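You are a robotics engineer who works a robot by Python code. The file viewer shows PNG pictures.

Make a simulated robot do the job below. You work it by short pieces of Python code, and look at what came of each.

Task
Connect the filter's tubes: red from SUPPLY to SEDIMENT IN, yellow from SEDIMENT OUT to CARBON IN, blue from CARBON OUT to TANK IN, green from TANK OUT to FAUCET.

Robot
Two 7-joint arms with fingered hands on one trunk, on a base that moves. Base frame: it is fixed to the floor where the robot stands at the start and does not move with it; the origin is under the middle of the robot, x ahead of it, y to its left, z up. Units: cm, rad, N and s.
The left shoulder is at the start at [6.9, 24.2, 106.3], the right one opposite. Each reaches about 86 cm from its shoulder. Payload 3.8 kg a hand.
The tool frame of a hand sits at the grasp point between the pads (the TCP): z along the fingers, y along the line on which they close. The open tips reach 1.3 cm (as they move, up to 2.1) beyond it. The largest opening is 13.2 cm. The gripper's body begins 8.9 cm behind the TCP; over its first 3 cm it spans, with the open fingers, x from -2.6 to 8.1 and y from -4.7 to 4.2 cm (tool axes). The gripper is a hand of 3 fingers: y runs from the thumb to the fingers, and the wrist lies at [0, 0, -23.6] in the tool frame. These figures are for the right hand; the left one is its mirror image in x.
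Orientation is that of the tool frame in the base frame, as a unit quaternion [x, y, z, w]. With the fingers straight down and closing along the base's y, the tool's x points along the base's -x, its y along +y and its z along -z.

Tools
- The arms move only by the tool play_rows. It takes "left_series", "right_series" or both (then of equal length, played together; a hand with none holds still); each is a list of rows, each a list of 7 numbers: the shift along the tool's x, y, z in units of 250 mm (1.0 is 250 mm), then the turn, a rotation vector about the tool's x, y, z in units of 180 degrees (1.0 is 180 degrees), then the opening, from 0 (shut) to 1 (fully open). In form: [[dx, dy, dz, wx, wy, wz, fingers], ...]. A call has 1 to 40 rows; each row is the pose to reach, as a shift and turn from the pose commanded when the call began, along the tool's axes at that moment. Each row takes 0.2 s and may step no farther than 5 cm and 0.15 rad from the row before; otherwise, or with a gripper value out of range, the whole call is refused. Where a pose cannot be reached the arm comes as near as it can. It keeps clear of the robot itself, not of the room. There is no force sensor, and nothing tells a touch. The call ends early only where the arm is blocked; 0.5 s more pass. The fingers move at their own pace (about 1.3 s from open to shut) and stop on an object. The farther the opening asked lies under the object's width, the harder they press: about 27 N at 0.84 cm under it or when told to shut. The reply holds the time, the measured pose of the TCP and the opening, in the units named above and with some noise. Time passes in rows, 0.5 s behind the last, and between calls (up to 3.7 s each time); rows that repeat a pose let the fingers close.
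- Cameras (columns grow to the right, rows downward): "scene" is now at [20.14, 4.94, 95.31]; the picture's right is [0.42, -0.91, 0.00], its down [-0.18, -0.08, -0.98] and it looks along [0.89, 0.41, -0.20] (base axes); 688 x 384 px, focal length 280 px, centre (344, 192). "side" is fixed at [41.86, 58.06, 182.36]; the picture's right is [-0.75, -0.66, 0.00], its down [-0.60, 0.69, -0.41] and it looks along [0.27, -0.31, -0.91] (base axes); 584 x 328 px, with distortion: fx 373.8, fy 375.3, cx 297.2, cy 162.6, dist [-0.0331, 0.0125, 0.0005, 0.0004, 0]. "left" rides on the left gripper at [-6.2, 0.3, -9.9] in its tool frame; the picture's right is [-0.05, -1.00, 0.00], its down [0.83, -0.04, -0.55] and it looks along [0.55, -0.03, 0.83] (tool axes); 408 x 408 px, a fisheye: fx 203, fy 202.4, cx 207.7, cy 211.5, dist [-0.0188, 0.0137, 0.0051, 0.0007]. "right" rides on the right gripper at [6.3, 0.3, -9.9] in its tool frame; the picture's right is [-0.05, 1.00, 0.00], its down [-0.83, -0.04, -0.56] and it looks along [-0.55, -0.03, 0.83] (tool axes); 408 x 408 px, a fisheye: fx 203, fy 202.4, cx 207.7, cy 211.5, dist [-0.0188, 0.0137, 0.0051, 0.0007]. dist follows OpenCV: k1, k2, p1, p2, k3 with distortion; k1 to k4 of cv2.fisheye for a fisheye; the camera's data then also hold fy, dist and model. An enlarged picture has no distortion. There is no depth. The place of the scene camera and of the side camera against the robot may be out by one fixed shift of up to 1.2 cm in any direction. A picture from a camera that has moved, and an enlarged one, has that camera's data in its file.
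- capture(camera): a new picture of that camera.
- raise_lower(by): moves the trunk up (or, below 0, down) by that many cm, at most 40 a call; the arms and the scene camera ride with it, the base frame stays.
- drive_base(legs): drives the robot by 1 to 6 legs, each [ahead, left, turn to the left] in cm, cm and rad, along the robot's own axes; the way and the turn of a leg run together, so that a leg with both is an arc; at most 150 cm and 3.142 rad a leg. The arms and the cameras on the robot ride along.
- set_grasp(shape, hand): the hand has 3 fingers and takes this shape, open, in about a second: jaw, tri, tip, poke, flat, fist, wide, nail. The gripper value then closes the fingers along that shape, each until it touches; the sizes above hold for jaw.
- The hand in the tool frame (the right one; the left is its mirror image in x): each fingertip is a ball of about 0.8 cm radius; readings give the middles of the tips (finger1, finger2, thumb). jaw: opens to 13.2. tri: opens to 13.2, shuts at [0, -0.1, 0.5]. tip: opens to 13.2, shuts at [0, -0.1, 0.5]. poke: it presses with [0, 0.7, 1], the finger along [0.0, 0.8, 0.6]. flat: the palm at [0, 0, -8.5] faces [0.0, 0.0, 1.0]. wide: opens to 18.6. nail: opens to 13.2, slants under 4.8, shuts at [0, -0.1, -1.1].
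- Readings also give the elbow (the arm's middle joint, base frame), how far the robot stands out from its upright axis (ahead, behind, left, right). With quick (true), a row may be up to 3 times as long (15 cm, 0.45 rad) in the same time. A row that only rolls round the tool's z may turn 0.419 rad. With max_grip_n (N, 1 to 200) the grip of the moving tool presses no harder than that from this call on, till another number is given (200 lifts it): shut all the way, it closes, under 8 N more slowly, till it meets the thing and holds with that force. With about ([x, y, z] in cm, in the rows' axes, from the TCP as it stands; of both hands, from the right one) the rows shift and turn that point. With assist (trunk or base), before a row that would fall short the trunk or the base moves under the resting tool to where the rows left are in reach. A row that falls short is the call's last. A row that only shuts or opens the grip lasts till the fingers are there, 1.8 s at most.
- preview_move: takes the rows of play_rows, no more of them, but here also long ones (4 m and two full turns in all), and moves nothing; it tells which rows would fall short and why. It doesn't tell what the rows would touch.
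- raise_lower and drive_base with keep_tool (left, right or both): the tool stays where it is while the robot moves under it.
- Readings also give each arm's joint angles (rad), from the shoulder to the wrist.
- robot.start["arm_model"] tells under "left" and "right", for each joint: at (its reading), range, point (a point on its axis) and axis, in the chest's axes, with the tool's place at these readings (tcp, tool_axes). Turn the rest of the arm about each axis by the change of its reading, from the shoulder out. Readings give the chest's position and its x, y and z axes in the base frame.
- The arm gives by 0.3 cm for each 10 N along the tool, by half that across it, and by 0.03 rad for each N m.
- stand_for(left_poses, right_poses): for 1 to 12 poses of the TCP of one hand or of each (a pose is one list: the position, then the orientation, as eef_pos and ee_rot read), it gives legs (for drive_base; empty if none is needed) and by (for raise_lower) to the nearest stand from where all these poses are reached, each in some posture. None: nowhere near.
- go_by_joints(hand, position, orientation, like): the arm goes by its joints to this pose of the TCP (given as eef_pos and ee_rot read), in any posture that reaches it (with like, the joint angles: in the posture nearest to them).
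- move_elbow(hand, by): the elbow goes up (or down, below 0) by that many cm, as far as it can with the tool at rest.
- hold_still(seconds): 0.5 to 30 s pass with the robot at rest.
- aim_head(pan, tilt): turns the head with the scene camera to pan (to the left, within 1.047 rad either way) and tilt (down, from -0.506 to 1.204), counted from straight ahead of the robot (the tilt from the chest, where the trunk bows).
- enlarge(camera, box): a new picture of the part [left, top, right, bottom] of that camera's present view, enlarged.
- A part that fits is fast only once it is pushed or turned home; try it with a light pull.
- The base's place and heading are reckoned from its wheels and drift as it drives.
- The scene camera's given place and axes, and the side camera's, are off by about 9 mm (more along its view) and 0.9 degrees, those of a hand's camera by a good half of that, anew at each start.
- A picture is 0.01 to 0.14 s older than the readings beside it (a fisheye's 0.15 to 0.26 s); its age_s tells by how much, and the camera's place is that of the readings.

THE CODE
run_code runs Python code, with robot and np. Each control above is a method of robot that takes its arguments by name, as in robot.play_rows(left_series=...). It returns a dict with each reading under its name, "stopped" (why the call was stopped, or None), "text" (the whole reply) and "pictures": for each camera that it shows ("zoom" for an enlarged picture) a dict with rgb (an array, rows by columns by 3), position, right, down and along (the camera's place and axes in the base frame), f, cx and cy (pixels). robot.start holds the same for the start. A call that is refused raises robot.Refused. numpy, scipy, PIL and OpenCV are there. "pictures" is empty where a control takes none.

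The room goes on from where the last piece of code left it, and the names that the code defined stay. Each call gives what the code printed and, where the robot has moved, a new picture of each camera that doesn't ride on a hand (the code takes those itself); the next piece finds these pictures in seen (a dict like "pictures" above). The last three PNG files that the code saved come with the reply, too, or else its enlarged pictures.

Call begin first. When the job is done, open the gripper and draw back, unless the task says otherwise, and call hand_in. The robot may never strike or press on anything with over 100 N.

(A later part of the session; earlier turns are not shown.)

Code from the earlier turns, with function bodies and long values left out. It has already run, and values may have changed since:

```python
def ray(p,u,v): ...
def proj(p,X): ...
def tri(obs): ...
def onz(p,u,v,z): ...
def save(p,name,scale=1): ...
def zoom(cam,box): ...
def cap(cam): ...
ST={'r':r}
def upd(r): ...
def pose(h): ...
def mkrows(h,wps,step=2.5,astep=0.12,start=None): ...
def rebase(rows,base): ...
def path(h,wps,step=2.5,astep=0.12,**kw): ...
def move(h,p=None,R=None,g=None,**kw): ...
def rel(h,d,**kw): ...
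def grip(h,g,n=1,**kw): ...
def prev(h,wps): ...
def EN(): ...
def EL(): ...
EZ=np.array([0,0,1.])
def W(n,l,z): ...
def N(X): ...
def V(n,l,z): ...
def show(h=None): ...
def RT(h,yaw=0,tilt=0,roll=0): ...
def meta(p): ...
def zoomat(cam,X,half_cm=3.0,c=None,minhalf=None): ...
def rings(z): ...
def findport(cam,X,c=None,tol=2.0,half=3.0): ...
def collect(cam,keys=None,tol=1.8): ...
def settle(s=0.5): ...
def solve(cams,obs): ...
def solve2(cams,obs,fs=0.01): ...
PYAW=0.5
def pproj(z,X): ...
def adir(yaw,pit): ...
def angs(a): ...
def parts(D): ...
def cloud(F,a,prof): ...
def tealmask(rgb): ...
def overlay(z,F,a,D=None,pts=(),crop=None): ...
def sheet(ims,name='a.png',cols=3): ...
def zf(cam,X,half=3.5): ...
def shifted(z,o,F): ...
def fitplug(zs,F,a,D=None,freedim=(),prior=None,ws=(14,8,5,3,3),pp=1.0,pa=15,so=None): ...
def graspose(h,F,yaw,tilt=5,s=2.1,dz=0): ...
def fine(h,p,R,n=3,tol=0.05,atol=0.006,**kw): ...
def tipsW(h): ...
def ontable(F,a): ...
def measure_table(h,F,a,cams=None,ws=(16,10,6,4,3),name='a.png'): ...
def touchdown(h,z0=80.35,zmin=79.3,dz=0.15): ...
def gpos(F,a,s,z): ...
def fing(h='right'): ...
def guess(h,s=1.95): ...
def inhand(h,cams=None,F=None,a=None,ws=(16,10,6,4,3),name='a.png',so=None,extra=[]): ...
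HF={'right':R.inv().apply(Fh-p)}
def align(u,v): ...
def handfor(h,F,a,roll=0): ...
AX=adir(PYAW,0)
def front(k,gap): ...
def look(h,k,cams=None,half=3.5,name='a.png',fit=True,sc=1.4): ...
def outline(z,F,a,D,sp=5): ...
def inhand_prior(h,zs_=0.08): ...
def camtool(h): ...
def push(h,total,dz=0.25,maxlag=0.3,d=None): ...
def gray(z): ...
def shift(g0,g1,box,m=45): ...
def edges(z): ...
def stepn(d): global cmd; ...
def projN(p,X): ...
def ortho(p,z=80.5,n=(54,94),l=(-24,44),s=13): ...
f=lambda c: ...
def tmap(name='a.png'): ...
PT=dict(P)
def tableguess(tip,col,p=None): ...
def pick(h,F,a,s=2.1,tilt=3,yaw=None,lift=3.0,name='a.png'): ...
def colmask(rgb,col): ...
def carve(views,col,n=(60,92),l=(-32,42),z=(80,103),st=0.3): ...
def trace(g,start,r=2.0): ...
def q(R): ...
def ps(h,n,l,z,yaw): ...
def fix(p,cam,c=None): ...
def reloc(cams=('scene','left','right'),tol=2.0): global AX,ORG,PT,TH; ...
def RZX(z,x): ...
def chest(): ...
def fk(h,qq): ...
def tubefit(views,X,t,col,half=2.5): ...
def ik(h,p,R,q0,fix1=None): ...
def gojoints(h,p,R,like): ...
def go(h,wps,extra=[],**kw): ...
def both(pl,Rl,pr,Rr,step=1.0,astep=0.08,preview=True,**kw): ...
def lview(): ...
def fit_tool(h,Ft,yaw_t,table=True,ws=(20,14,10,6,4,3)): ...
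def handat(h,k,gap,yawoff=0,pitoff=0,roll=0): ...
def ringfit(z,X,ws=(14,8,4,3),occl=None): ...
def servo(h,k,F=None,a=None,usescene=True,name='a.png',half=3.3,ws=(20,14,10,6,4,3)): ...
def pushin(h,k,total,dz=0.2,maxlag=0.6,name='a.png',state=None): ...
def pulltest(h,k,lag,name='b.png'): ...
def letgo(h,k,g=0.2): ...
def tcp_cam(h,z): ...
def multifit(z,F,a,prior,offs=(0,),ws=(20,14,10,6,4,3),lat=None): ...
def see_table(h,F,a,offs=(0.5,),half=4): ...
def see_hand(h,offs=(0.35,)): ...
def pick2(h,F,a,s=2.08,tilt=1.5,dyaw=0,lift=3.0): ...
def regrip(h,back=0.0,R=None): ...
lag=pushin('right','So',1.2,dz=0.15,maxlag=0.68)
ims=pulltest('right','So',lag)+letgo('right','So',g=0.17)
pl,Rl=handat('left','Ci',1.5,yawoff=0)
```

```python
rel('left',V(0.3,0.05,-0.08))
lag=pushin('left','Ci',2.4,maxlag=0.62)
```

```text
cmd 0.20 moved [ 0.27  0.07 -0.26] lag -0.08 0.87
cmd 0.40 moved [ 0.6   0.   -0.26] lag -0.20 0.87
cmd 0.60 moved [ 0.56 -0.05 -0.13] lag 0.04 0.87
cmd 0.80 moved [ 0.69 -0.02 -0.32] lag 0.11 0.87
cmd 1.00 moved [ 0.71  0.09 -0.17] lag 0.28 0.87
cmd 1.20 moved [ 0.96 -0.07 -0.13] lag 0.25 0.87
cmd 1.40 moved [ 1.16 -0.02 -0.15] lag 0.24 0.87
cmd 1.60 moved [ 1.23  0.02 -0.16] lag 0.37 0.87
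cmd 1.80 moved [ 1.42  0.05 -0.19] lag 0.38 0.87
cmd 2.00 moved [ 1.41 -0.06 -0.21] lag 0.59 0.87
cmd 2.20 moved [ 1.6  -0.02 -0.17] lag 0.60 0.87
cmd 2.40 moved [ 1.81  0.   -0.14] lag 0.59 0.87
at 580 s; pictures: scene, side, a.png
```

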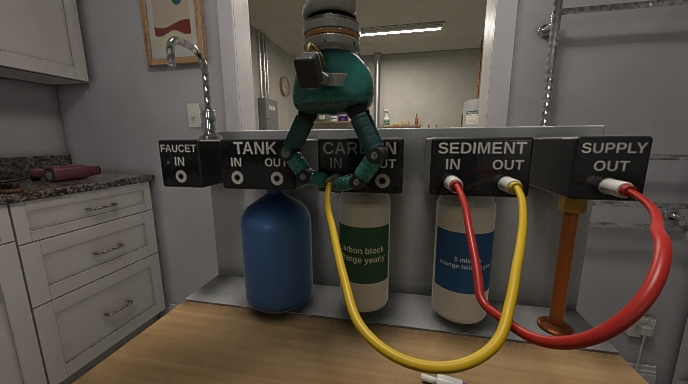

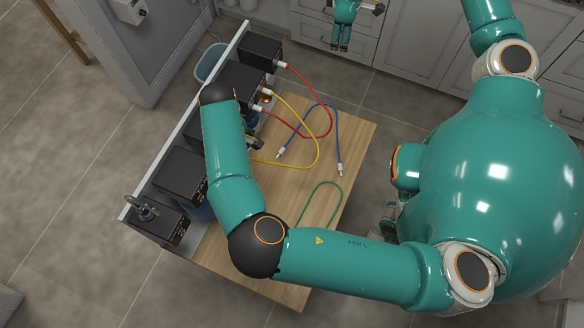

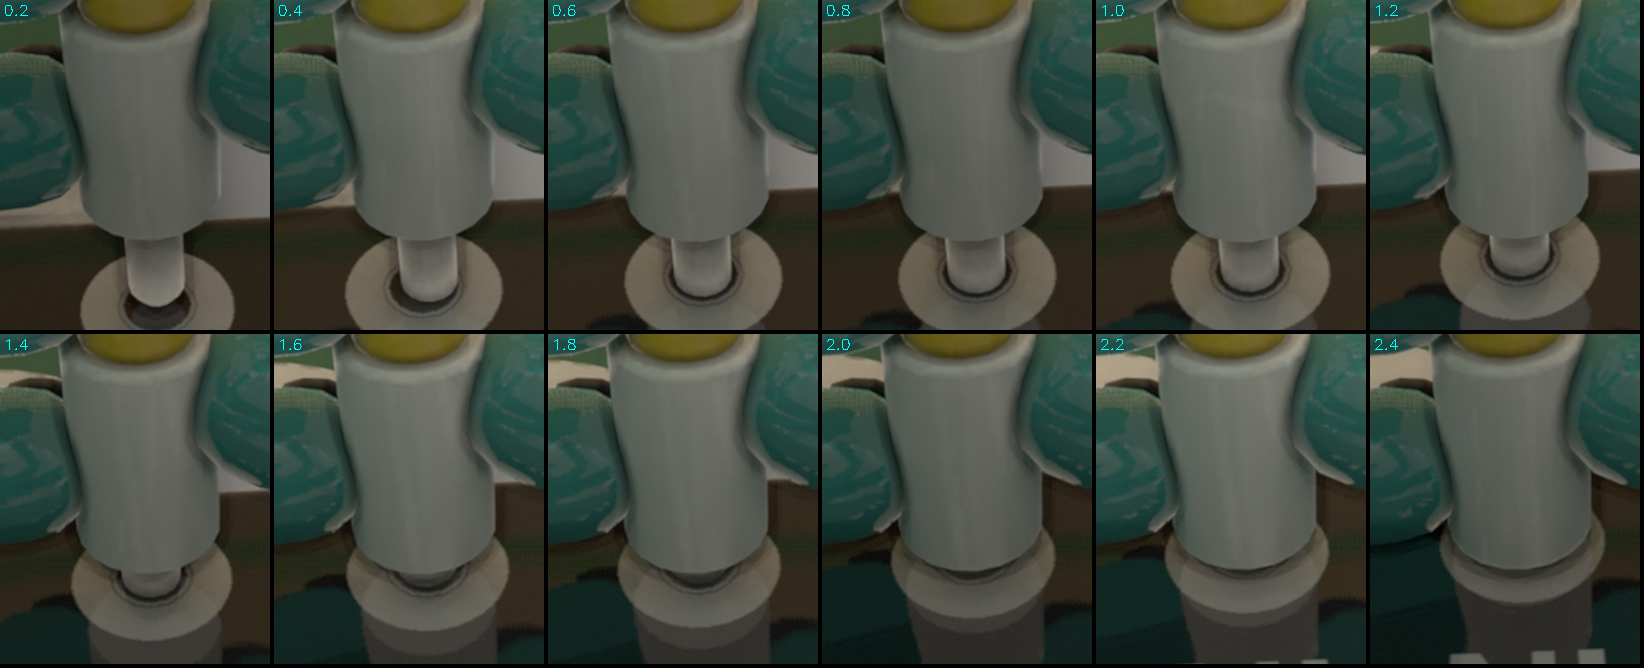

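```python
settle();ims=[overlay(zf('left',PT['Ci']-AX,2.2),None,None)]
rel('left',-0.5*AX);settle();print(N(pose('left')[0])-N(PT['Ci']))
regrip('left',0.15,RT('left',PYAW-3,3))
ims.append(overlay(zf('left',PT['Ci']-AX,2.2),None,None));sheet(ims,'b.png')
lag=pushin('left','Ci',0.9,dz=0.15,maxlag=0.55)
```

```text
[-1.997 -0.032 -1.187]
[[-1.21, 1.08, -1.1], [1.21, 1.17, -1.09], [0.01, -1.38, -1.21]] 0.85
cmd 0.15 moved [0.06 0.05 0.03] lag 0.09 0.82
cmd 0.30 moved [-0.02 -0.06 -0.06] lag 0.32 0.75
cmd 0.45 moved [-0.01 -0.05 -0.09] lag 0.46 0.75
cmd 0.60 moved [ 0.04 -0.04 -0.11] lag 0.56 0.75
at 590 s; pictures: scene, side, b.png, a.png
```

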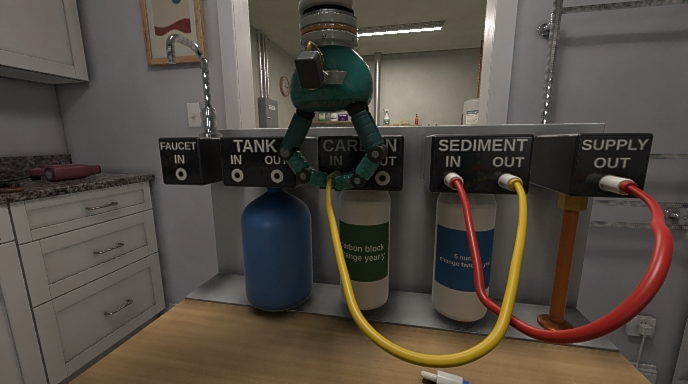

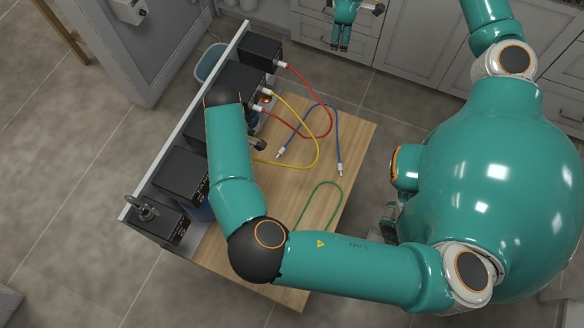

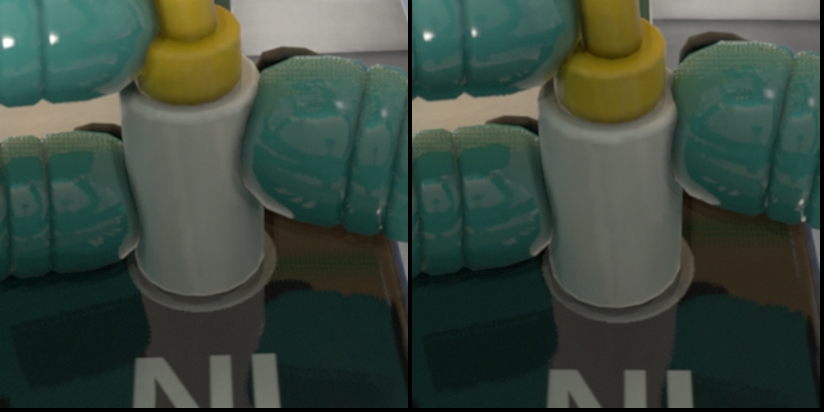

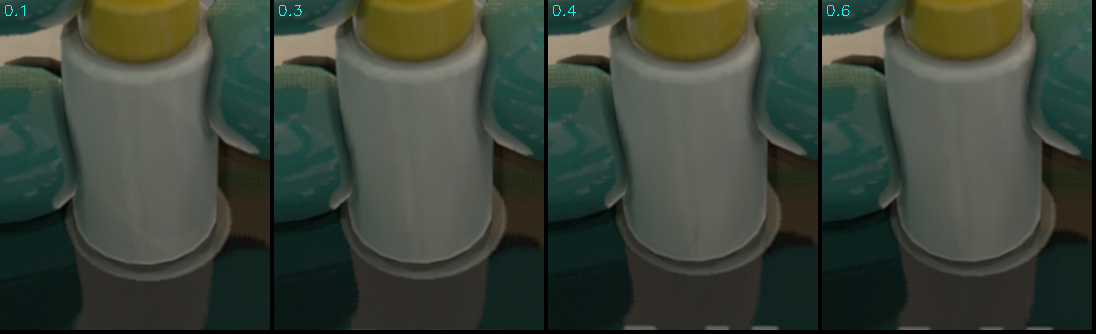

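```python
rel('left',-0.5*AX);settle()
regrip('left',0.25,RT('left',PYAW-3,3));print(N(pose('left')[0])-N(PT['Ci']))
HF['left']=np.array([2.3,0,-1.1])
lag=pushin('left','Ci',0.9,dz=0.15,maxlag=0.55)
```

```text
[[-1.21, 1.02, -1.2], [1.2, 1.15, -1.05], [0.01, -1.23, -1.3]] 0.79
[-1.984 -0.026 -1.327]
cmd 0.15 moved [0.01 0.01 0.02] lag 0.14 0.78
cmd 0.30 moved [ 0.03 -0.01  0.04] lag 0.27 0.77
cmd 0.45 moved [ 0.05 -0.02  0.04] lag 0.40 0.77
cmd 0.60 moved [-0.04  0.   -0.13] lag 0.64 0.77
at 598 s; pictures: scene, side, a.png
```

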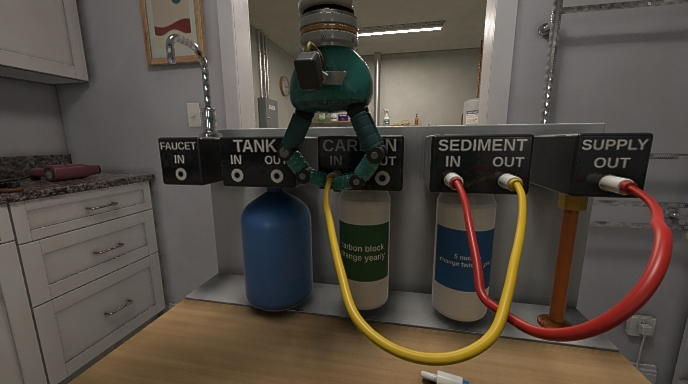

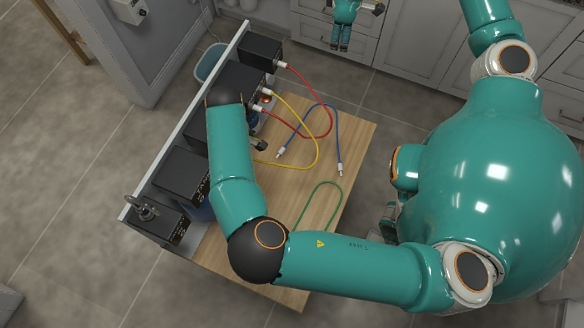

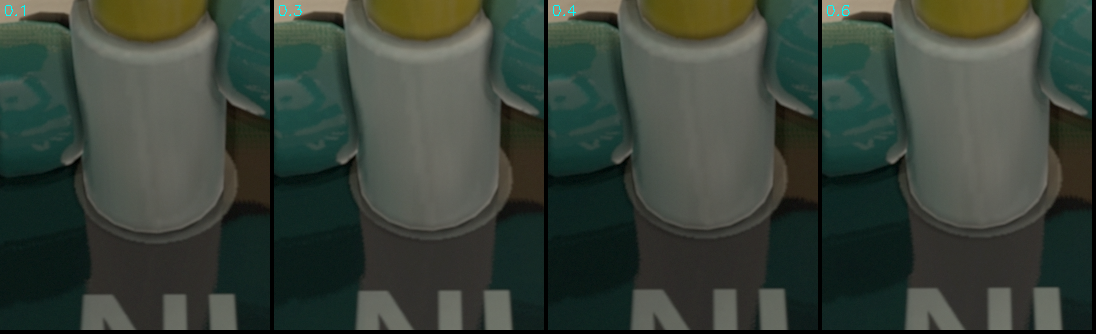

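```python
ims=pulltest('left','Ci',0.55)+letgo('left','Ci',g=0.2)
sheet(ims,'b.png',cols=4)
go('left',[(W(76,28,107),RT('left',0,0))])
r=upd(robot.drive_base(legs=[[-6,9,0]]));settle()
upd(robot.aim_head(pan=0.0,tilt=0.45));settle()
reloc();show();print(N(np.r_[ST['r']['robot x, y, heading'][:2],0]))
tmap()
```

```text
pull 0.17 moved -0.03
pull 0.34 moved 0.20
pull 0.51 moved 0.27
[('scene', 'F'), ('scene', 'Ti'), ('scene', 'To'), ('scene', 'Co'), ('left', 'F'), ('left', 'Ti'), ('left', 'Co')]
shift [-0.147  0.017 -0.007] res [0.06 0.05 0.06 0.09 0.07 0.13 0.19]
left nlz [ 69.954  36.554 106.81 ] x [ 1.     0.012 -0.   ] z [-0.    -0.002 -1.   ] gap 2.57 q [2.293, 1.379, -1.761, 1.927, 2.03, -1.473, -0.641] elb [ 49.731  58.529 132.06 ]
right nlz [ 68.127 -11.22  109.24 ] x [-0.984 -0.178  0.   ] z [-0.    -0.002 -1.   ] gap 2.11 q [1.95, 1.415, -1.229, 1.97, 1.97, -1.717, -0.71] elb [ 50.95  -35.102 127.34 ]
[26.578 12.818  0.   ]
at 613 s; pictures: scene, side, b.png, a.png
```

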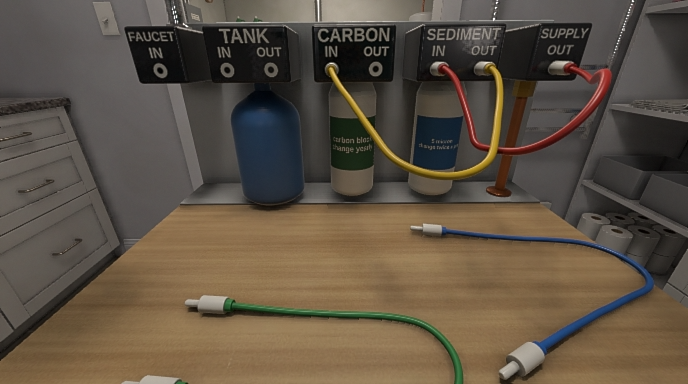

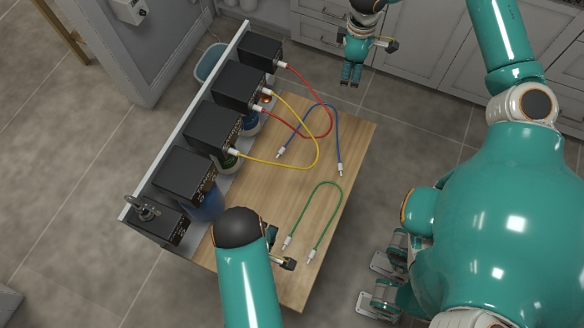

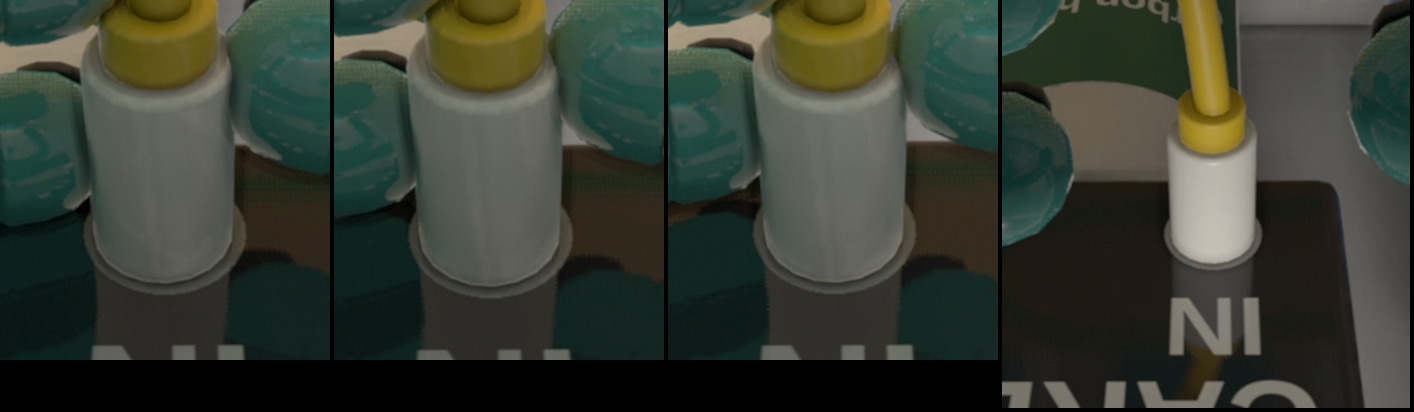

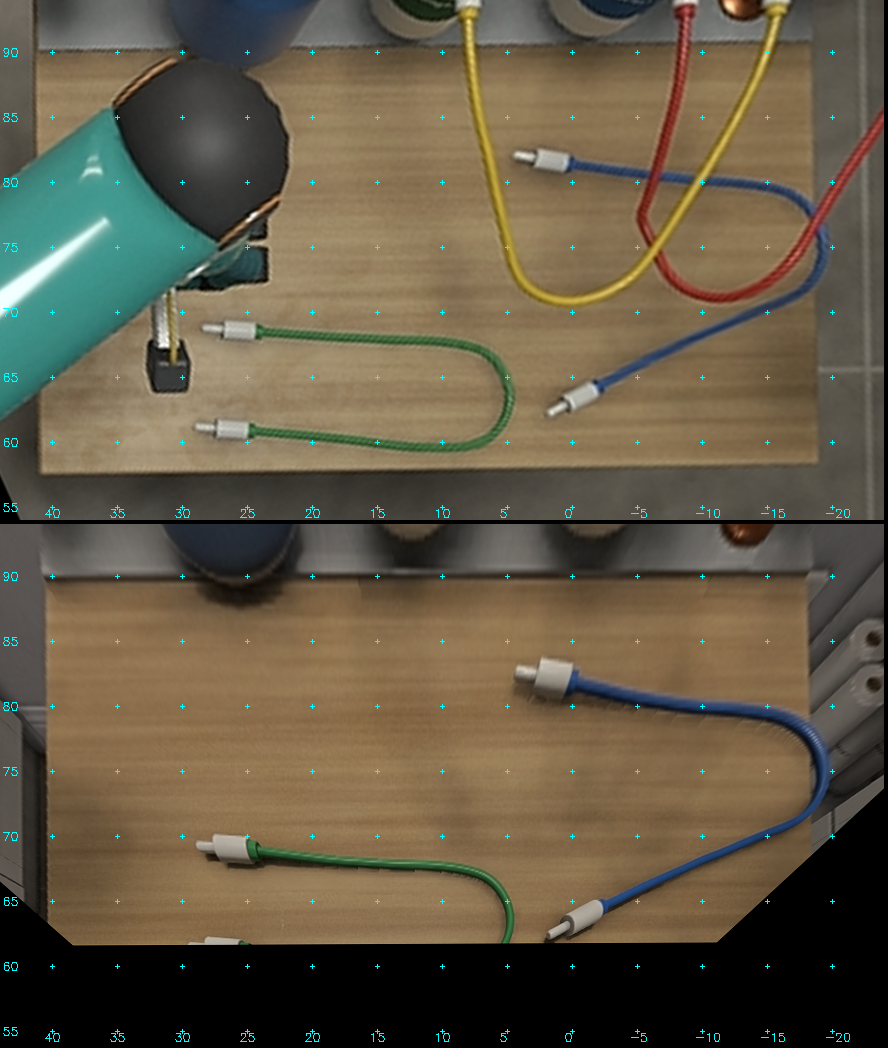

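```python
Sc=fix(cap('scene'),'scene');Sd=fix(zoom('side',[215,50,365,190]),'side')
g=carve([Sc,Sd],'red',l=(-18,5),z=(86,103),st=0.25);print('red',np.round(trace(g,(85,1.7,100.5)),0).tolist())
g=carve([Sc,Sd],'yellow',l=(-8,18),z=(86,103),st=0.25);print('yellow',np.round(trace(g,(85,15.1,100.5)),0).tolist())
Fb,ab,_,im=see_table('side',W(62.7,0.5,80.75),adir(118,0),offs=(0.7,))
sheet([im])
```

```text
red [[85.0, 2.0, 100.0], [84.0, 1.0, 100.0], [82.0, 1.0, 99.0], [81.0, 1.0, 99.0], [80.0, 2.0, 98.0], [78.0, 2.0, 98.0], [77.0, 2.0, 97.0], [76.0, 2.0, 97.0], [74.0, 2.0, 96.0], [74.0, 2.0, 96.0], [76.0, 1.0, 94.0], [78.0, 0.0, 94.0], [79.0, -0.0, 94.0], [80.0, -1.0, 94.0], [82.0, -1.0, 94.0], [83.0, -1.0, 94.0], [84.0, -2.0, 94.0], [85.0, -3.0, 92.0], [86.0, -3.0, 91.0]]
yellow [[85.0, 15.0, 100.0], [84.0, 15.0, 99.0], [83.0, 14.0, 99.0], [81.0, 14.0, 99.0], [80.0, 14.0, 100.0], [78.0, 14.0, 99.0], [77.0, 13.0, 99.0], [76.0, 13.0, 98.0], [75.0, 12.0, 97.0], [74.0, 11.0, 96.0], [73.0, 11.0, 96.0], [72.0, 11.0, 95.0], [70.0, 10.0, 95.0], [70.0, 8.0, 94.0], [69.0, 7.0, 94.0], [69.0, 6.0, 94.0], [69.0, 4.0, 94.0], [70.0, 3.0, 94.0], [71.0, 2.0, 94.0], [72.0, 1.0, 95.0], [73.0, 0.0, 95.0], [74.0, -0.0, 96.0], [76.0, -1.0, 96.0], [77.0, -1.0, 96.0], [78.0, -2.0, 97.0], [79.0, -2.0, 98.0], [80.0, -3.0, 98.0], [81.0, -3.0, 99.0], [82.0, -3.0, 100.0], [84.0, -4.0, 100.0], [85.0, -4.0, 99.0], [86.0, -5.0, 99.0], [85.0, -6.0, 97.0], [85.0, -6.0, 95.0], [86.0, -7.0, 95.0], [88.0, -7.0, 95.0], [89.0, -8.0, 93.0], [89.0, -8.0, 92.0]]
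side plug [62.755  0.761 80.747] [118.1   1.4] ([56], 0.52)
at 613 s; pictures: a.png
```

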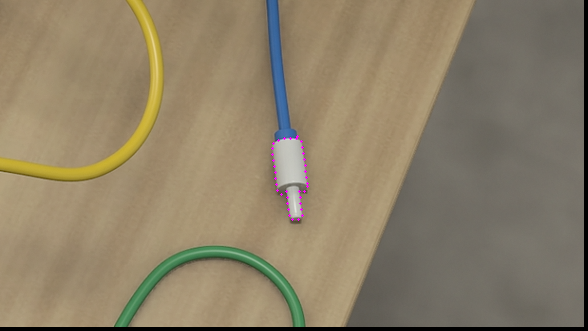

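```python
go('right',[(W(70,-24,109),RT('right',10,0))])
Rg=RT('left',116,1.5);pg=gpos(Fb,ab,2.1,83)
go('left',[(W(66,24,100),RT('left',60,0),0.19),(W(61,14,88),RT('left',105,0)),(W(60,3,84),Rg),(pg,Rg)],extra=[(pg-3.4*EZ,Rg)],step=1.8);settle();show('left')
pick2('left',Fb,ab,dyaw=-3,lift=2.0)
```

```text
left nlz [63.627 -1.028 82.95 ] x [-0.434  0.901  0.025] z [-0.013  0.022 -1.   ] gap 2.54 q [2.117, 0.11, -1.904, 1.415, 1.967, -0.983, 1.998] elb [ 60.737  23.218 122.81 ]
left plug [62.904  0.881 80.776] [118.1  -0.8] ([122], 0.14) ('tool', array([2.103, 0.493, 2.168]))
left plug [62.983  0.993 80.747] [118.2  -0.6] ([117], 0.09) ('tool', array([ 2.007, -0.037, -0.296]))
touch [80.55 80.46 80.2  80.21 80.03 79.93 79.69 79.62 79.58] 0.23
left in hand [ 2.227 -0.271 -1.137] [ 0.991 -0.129  0.022] ([107], 0.42) [[-1.23, 1.14, -1.17], [1.23, 1.12, -1.13], [-0.01, -1.44, -1.32]]
left in hand [ 2.27  -0.267 -1.044] [ 0.992 -0.127  0.009] ([111], 0.43) [[-1.17, 1.08, -1.06], [1.23, 1.12, -1.13], [-0.01, -1.44, -1.32]]
at 633 s; pictures: scene, side, a.png
```

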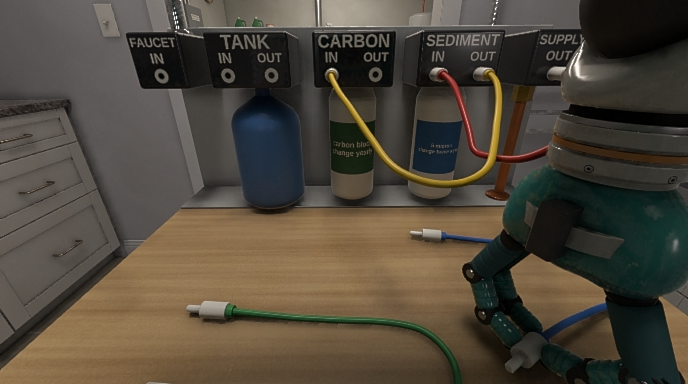

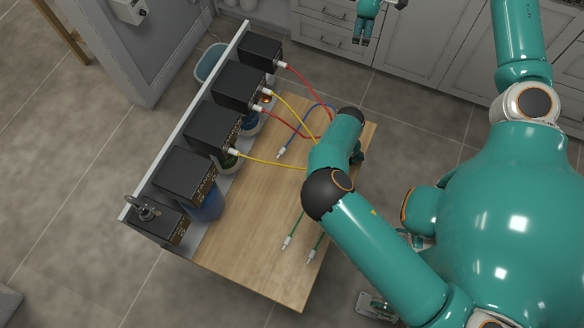

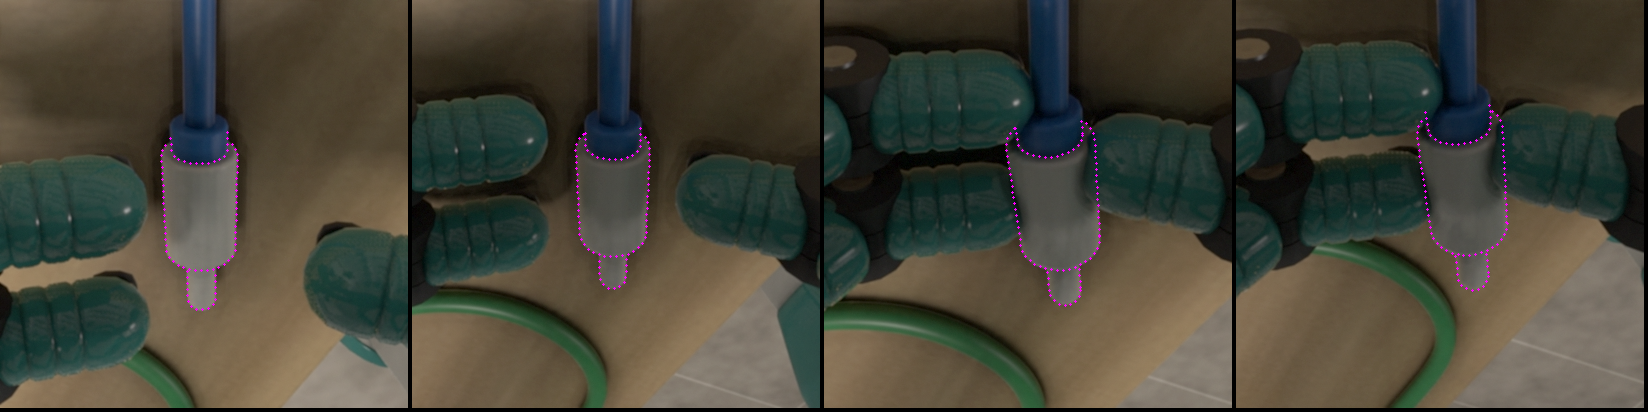

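```python
go('left',[(W(61.5,4,84),RT('left',112,0)),(W(62,14,87),RT('left',108,0)),(W(66,24,87),RT('left',105,0))],step=1.2);settle();show('left')
sheet([ortho(fix(cap('scene'),'scene')),see_hand('left')])
```

```text
left nlz [65.797 24.214 86.7  ] x [-0.261  0.965  0.003] z [ 0.004  0.004 -1.   ] gap 0.8 q [2.19, 0.838, -2.145, 2.061, 1.744, -0.813, 1.703] elb [ 59.815  45.549 130.57 ]
left in hand [ 2.379 -0.297 -0.917] [ 0.992 -0.125 -0.001] ([113], 0.39) [[-1.17, 1.08, -1.06], [1.23, 1.12, -1.13], [-0.01, -1.44, -1.32]]
at 639 s; pictures: scene, side, a.png
```

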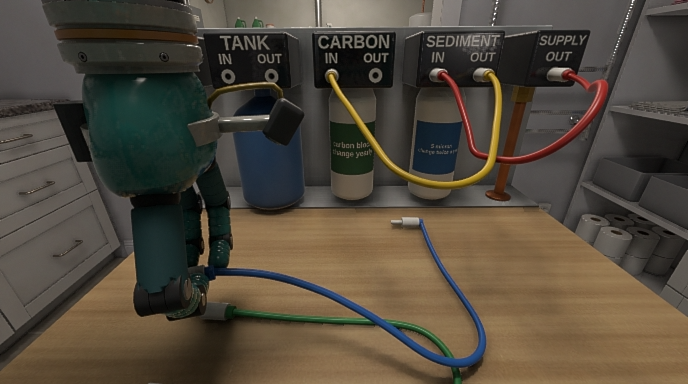

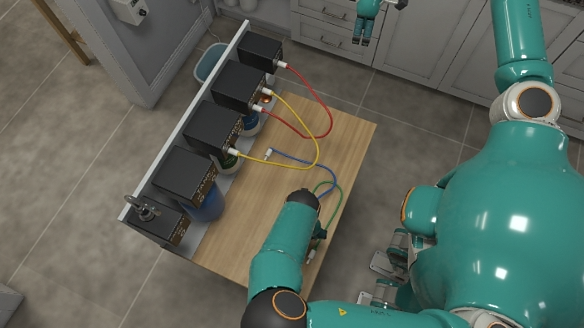

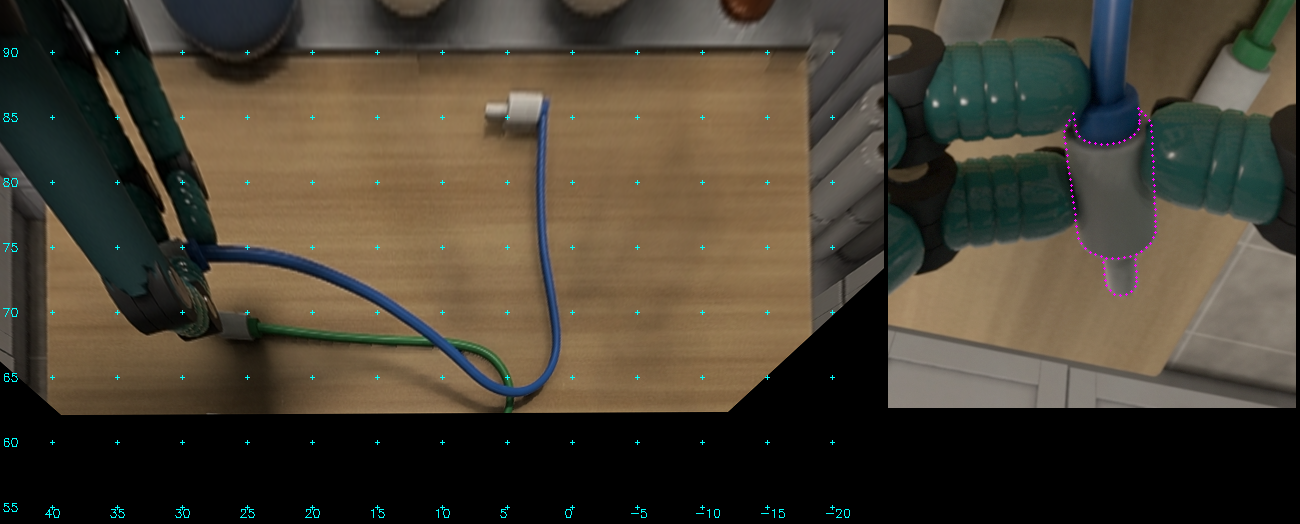

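```python
show()
import inspect
```

```text
left nlz [65.797 24.214 86.7  ] x [-0.261  0.965  0.003] z [ 0.004  0.004 -1.   ] gap 0.8 q [2.19, 0.838, -2.145, 2.061, 1.744, -0.813, 1.703] elb [ 59.815  45.549 130.57 ]
right nlz [ 70.097 -24.012 109.05 ] x [-0.984 -0.178  0.   ] z [ 0.  0. -1.] gap 2.11 q [1.782, 1.621, -1.203, 1.803, 1.895, -1.745, -1.117] elb [ 44.689 -38.978 126.79 ]
at 639 s; pictures: none, as the robot has not moved
```

```python
tmap('a.png')
c=cap('scene');s=cap('side')
from PIL import Image
Image.fromarray(c['rgb']).resize((1376,768)).save('b.png')
Image.fromarray(zoom('side',[170,70,400,325])['rgb']).save('c.png')
```

```text
at 639 s; pictures: a.png, b.png, c.png
```

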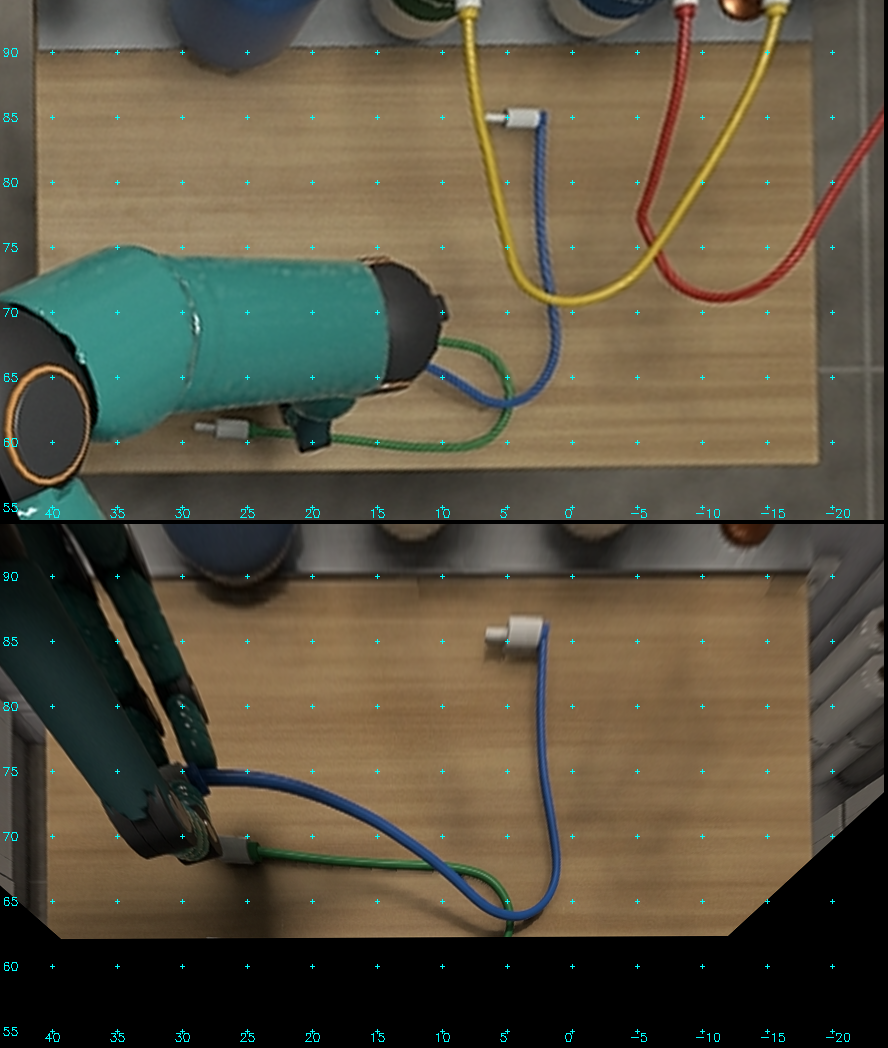

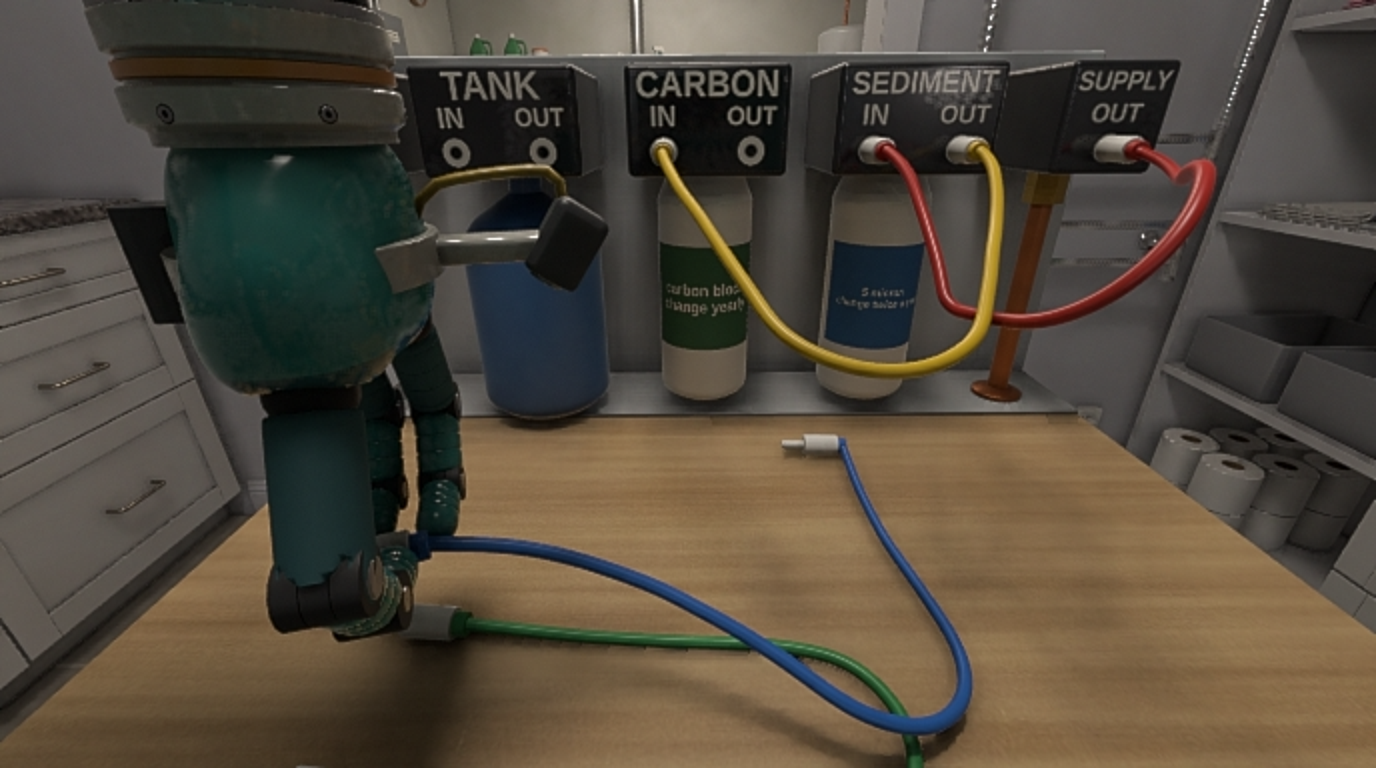

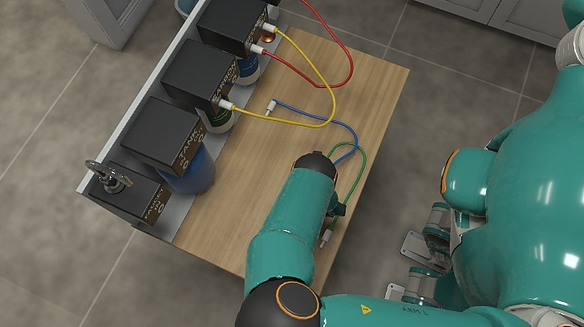

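```python
go('left',[(W(65,34,90),RT('left',105,0))],step=1.0);settle(1.0)
show('left');tmap('a.png')
```

```text
left nlz [64.894 33.961 90.27 ] x [-0.257  0.966  0.007] z [-0.006  0.006 -1.   ] gap 0.8 q [2.199, 1.203, -2.161, 2.18, 1.731, -0.941, 1.473] elb [ 53.701  55.494 130.94 ]
at 643 s; pictures: scene, side, a.png
```

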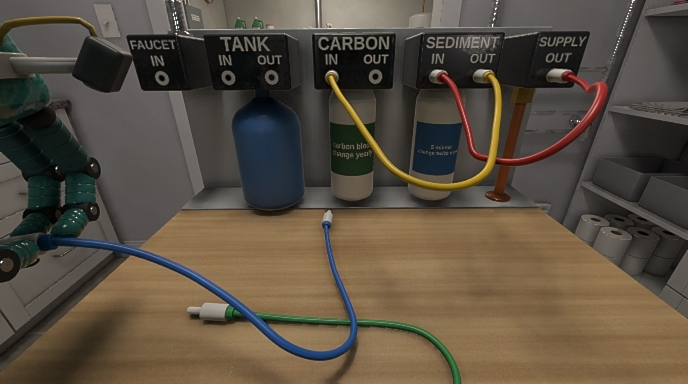

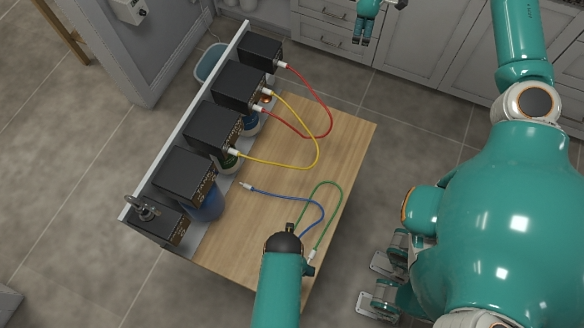

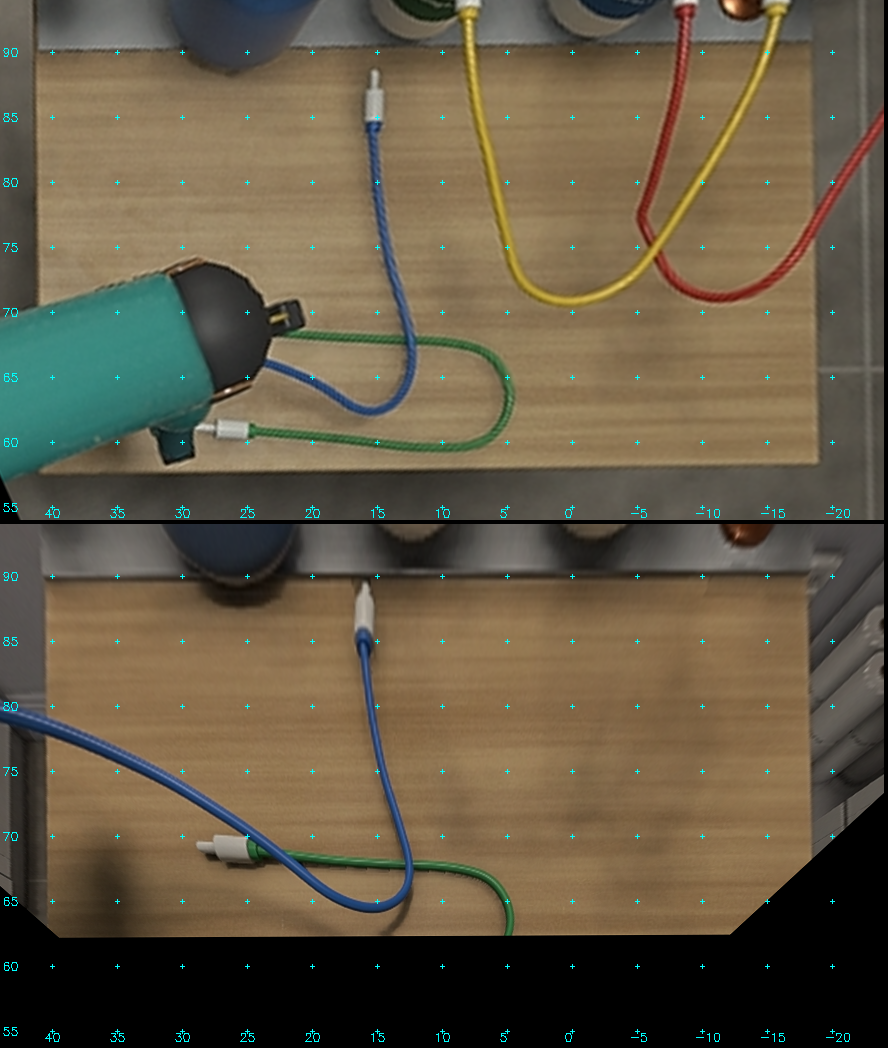

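```python
go('left',[(W(59,42,92),RT('left',105,0))],step=1.0);settle(1.0)
show('left');tmap('a.png')
```

```text
left nlz [59.033 41.724 91.79 ] x [-0.259  0.966 -0.007] z [ 0.006 -0.006 -1.   ] gap 0.8 q [2.197, 1.618, -2.159, 2.398, 1.616, -1.091, 1.344] elb [ 43.839  63.98  128.85 ]
at 651 s; pictures: scene, side, a.png
```

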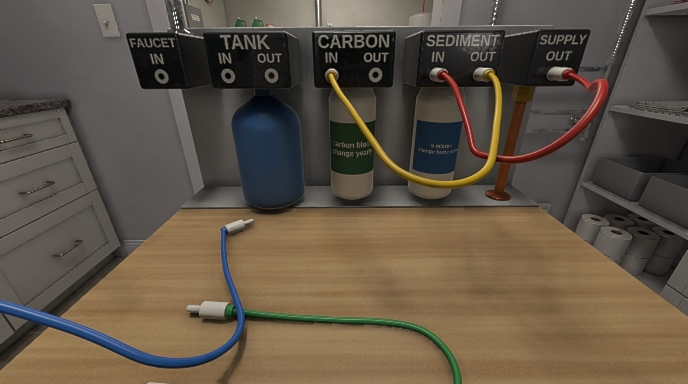

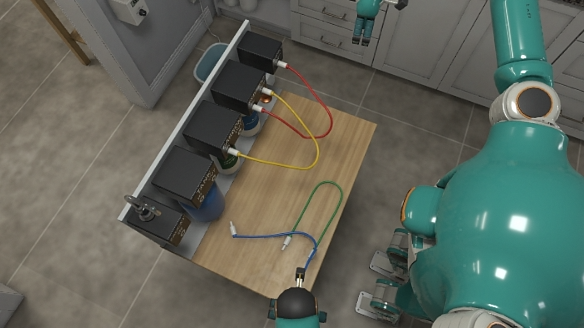

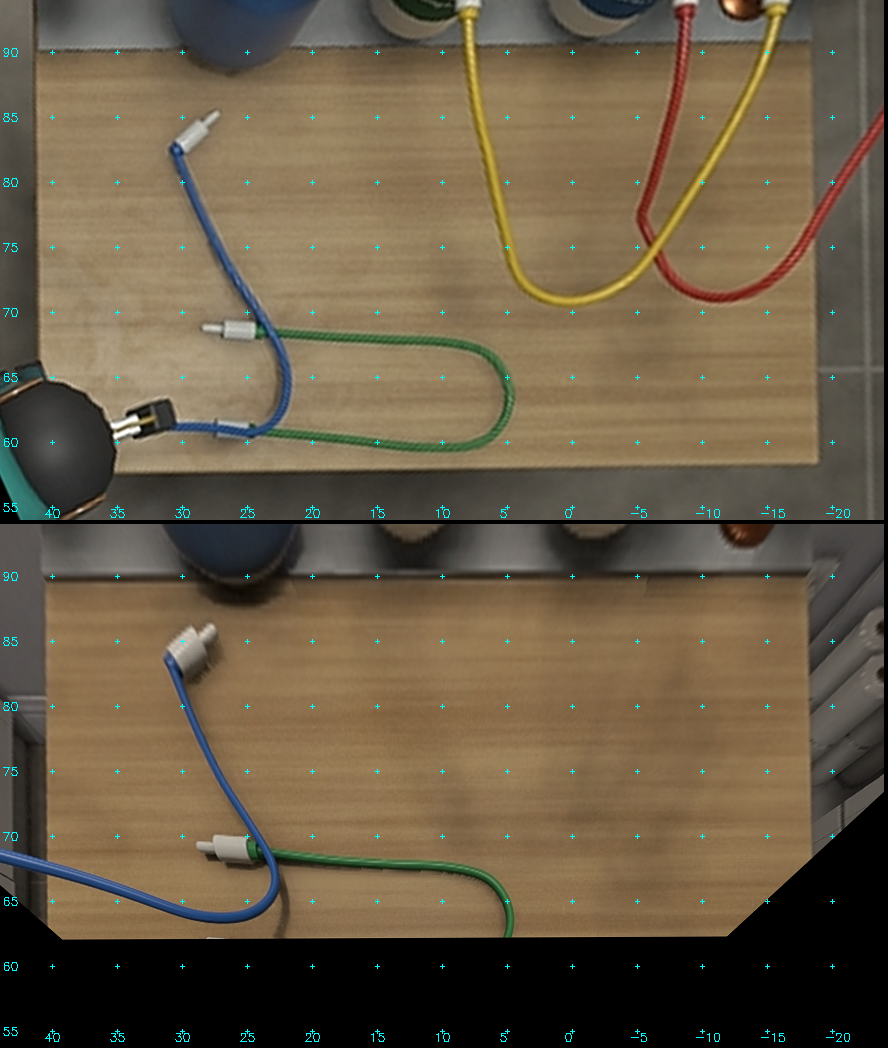

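```python
go('left',[(W(59,41,91.5),RT('left',82,0))],step=0.6,astep=0.04);settle(1.0)
show('left');tmap('a.png')
```

```text
left nlz [58.983 41.015 91.59 ] x [0.134 0.991 0.   ] z [ 0.  0. -1.] gap 0.8 q [2.166, 1.588, -2.124, 2.395, 1.616, -1.093, 0.974] elb [ 45.079  63.653 128.45 ]
at 654 s; pictures: scene, side, a.png
```

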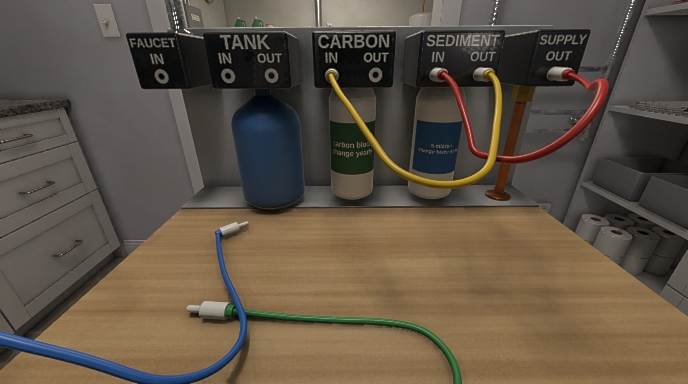

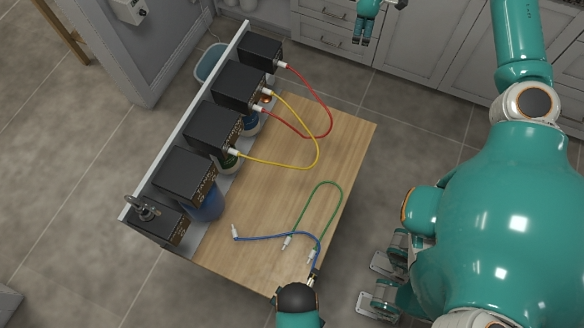

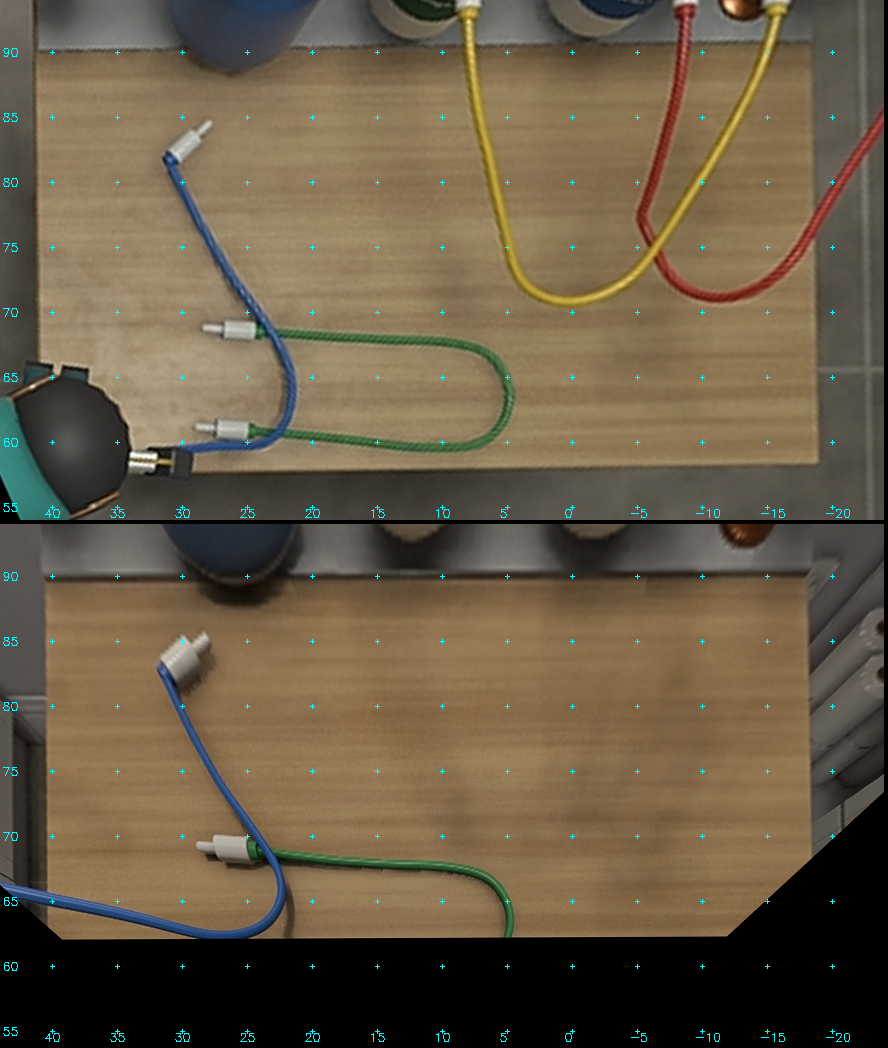

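```python
go('left',[(W(57.5,38,91.5),RT('left',52,0))],step=0.6,astep=0.04);settle(1.0)
show('left');tmap('a.png')
```

```text
left nlz [57.571 38.035 91.48 ] x [ 0.621  0.784 -0.005] z [-0.006 -0.002 -1.   ] gap 0.8 q [2.133, 1.499, -2.087, 2.454, 1.583, -1.07, 0.593] elb [ 46.967  62.047 129.62 ]
at 659 s; pictures: scene, side, a.png
```

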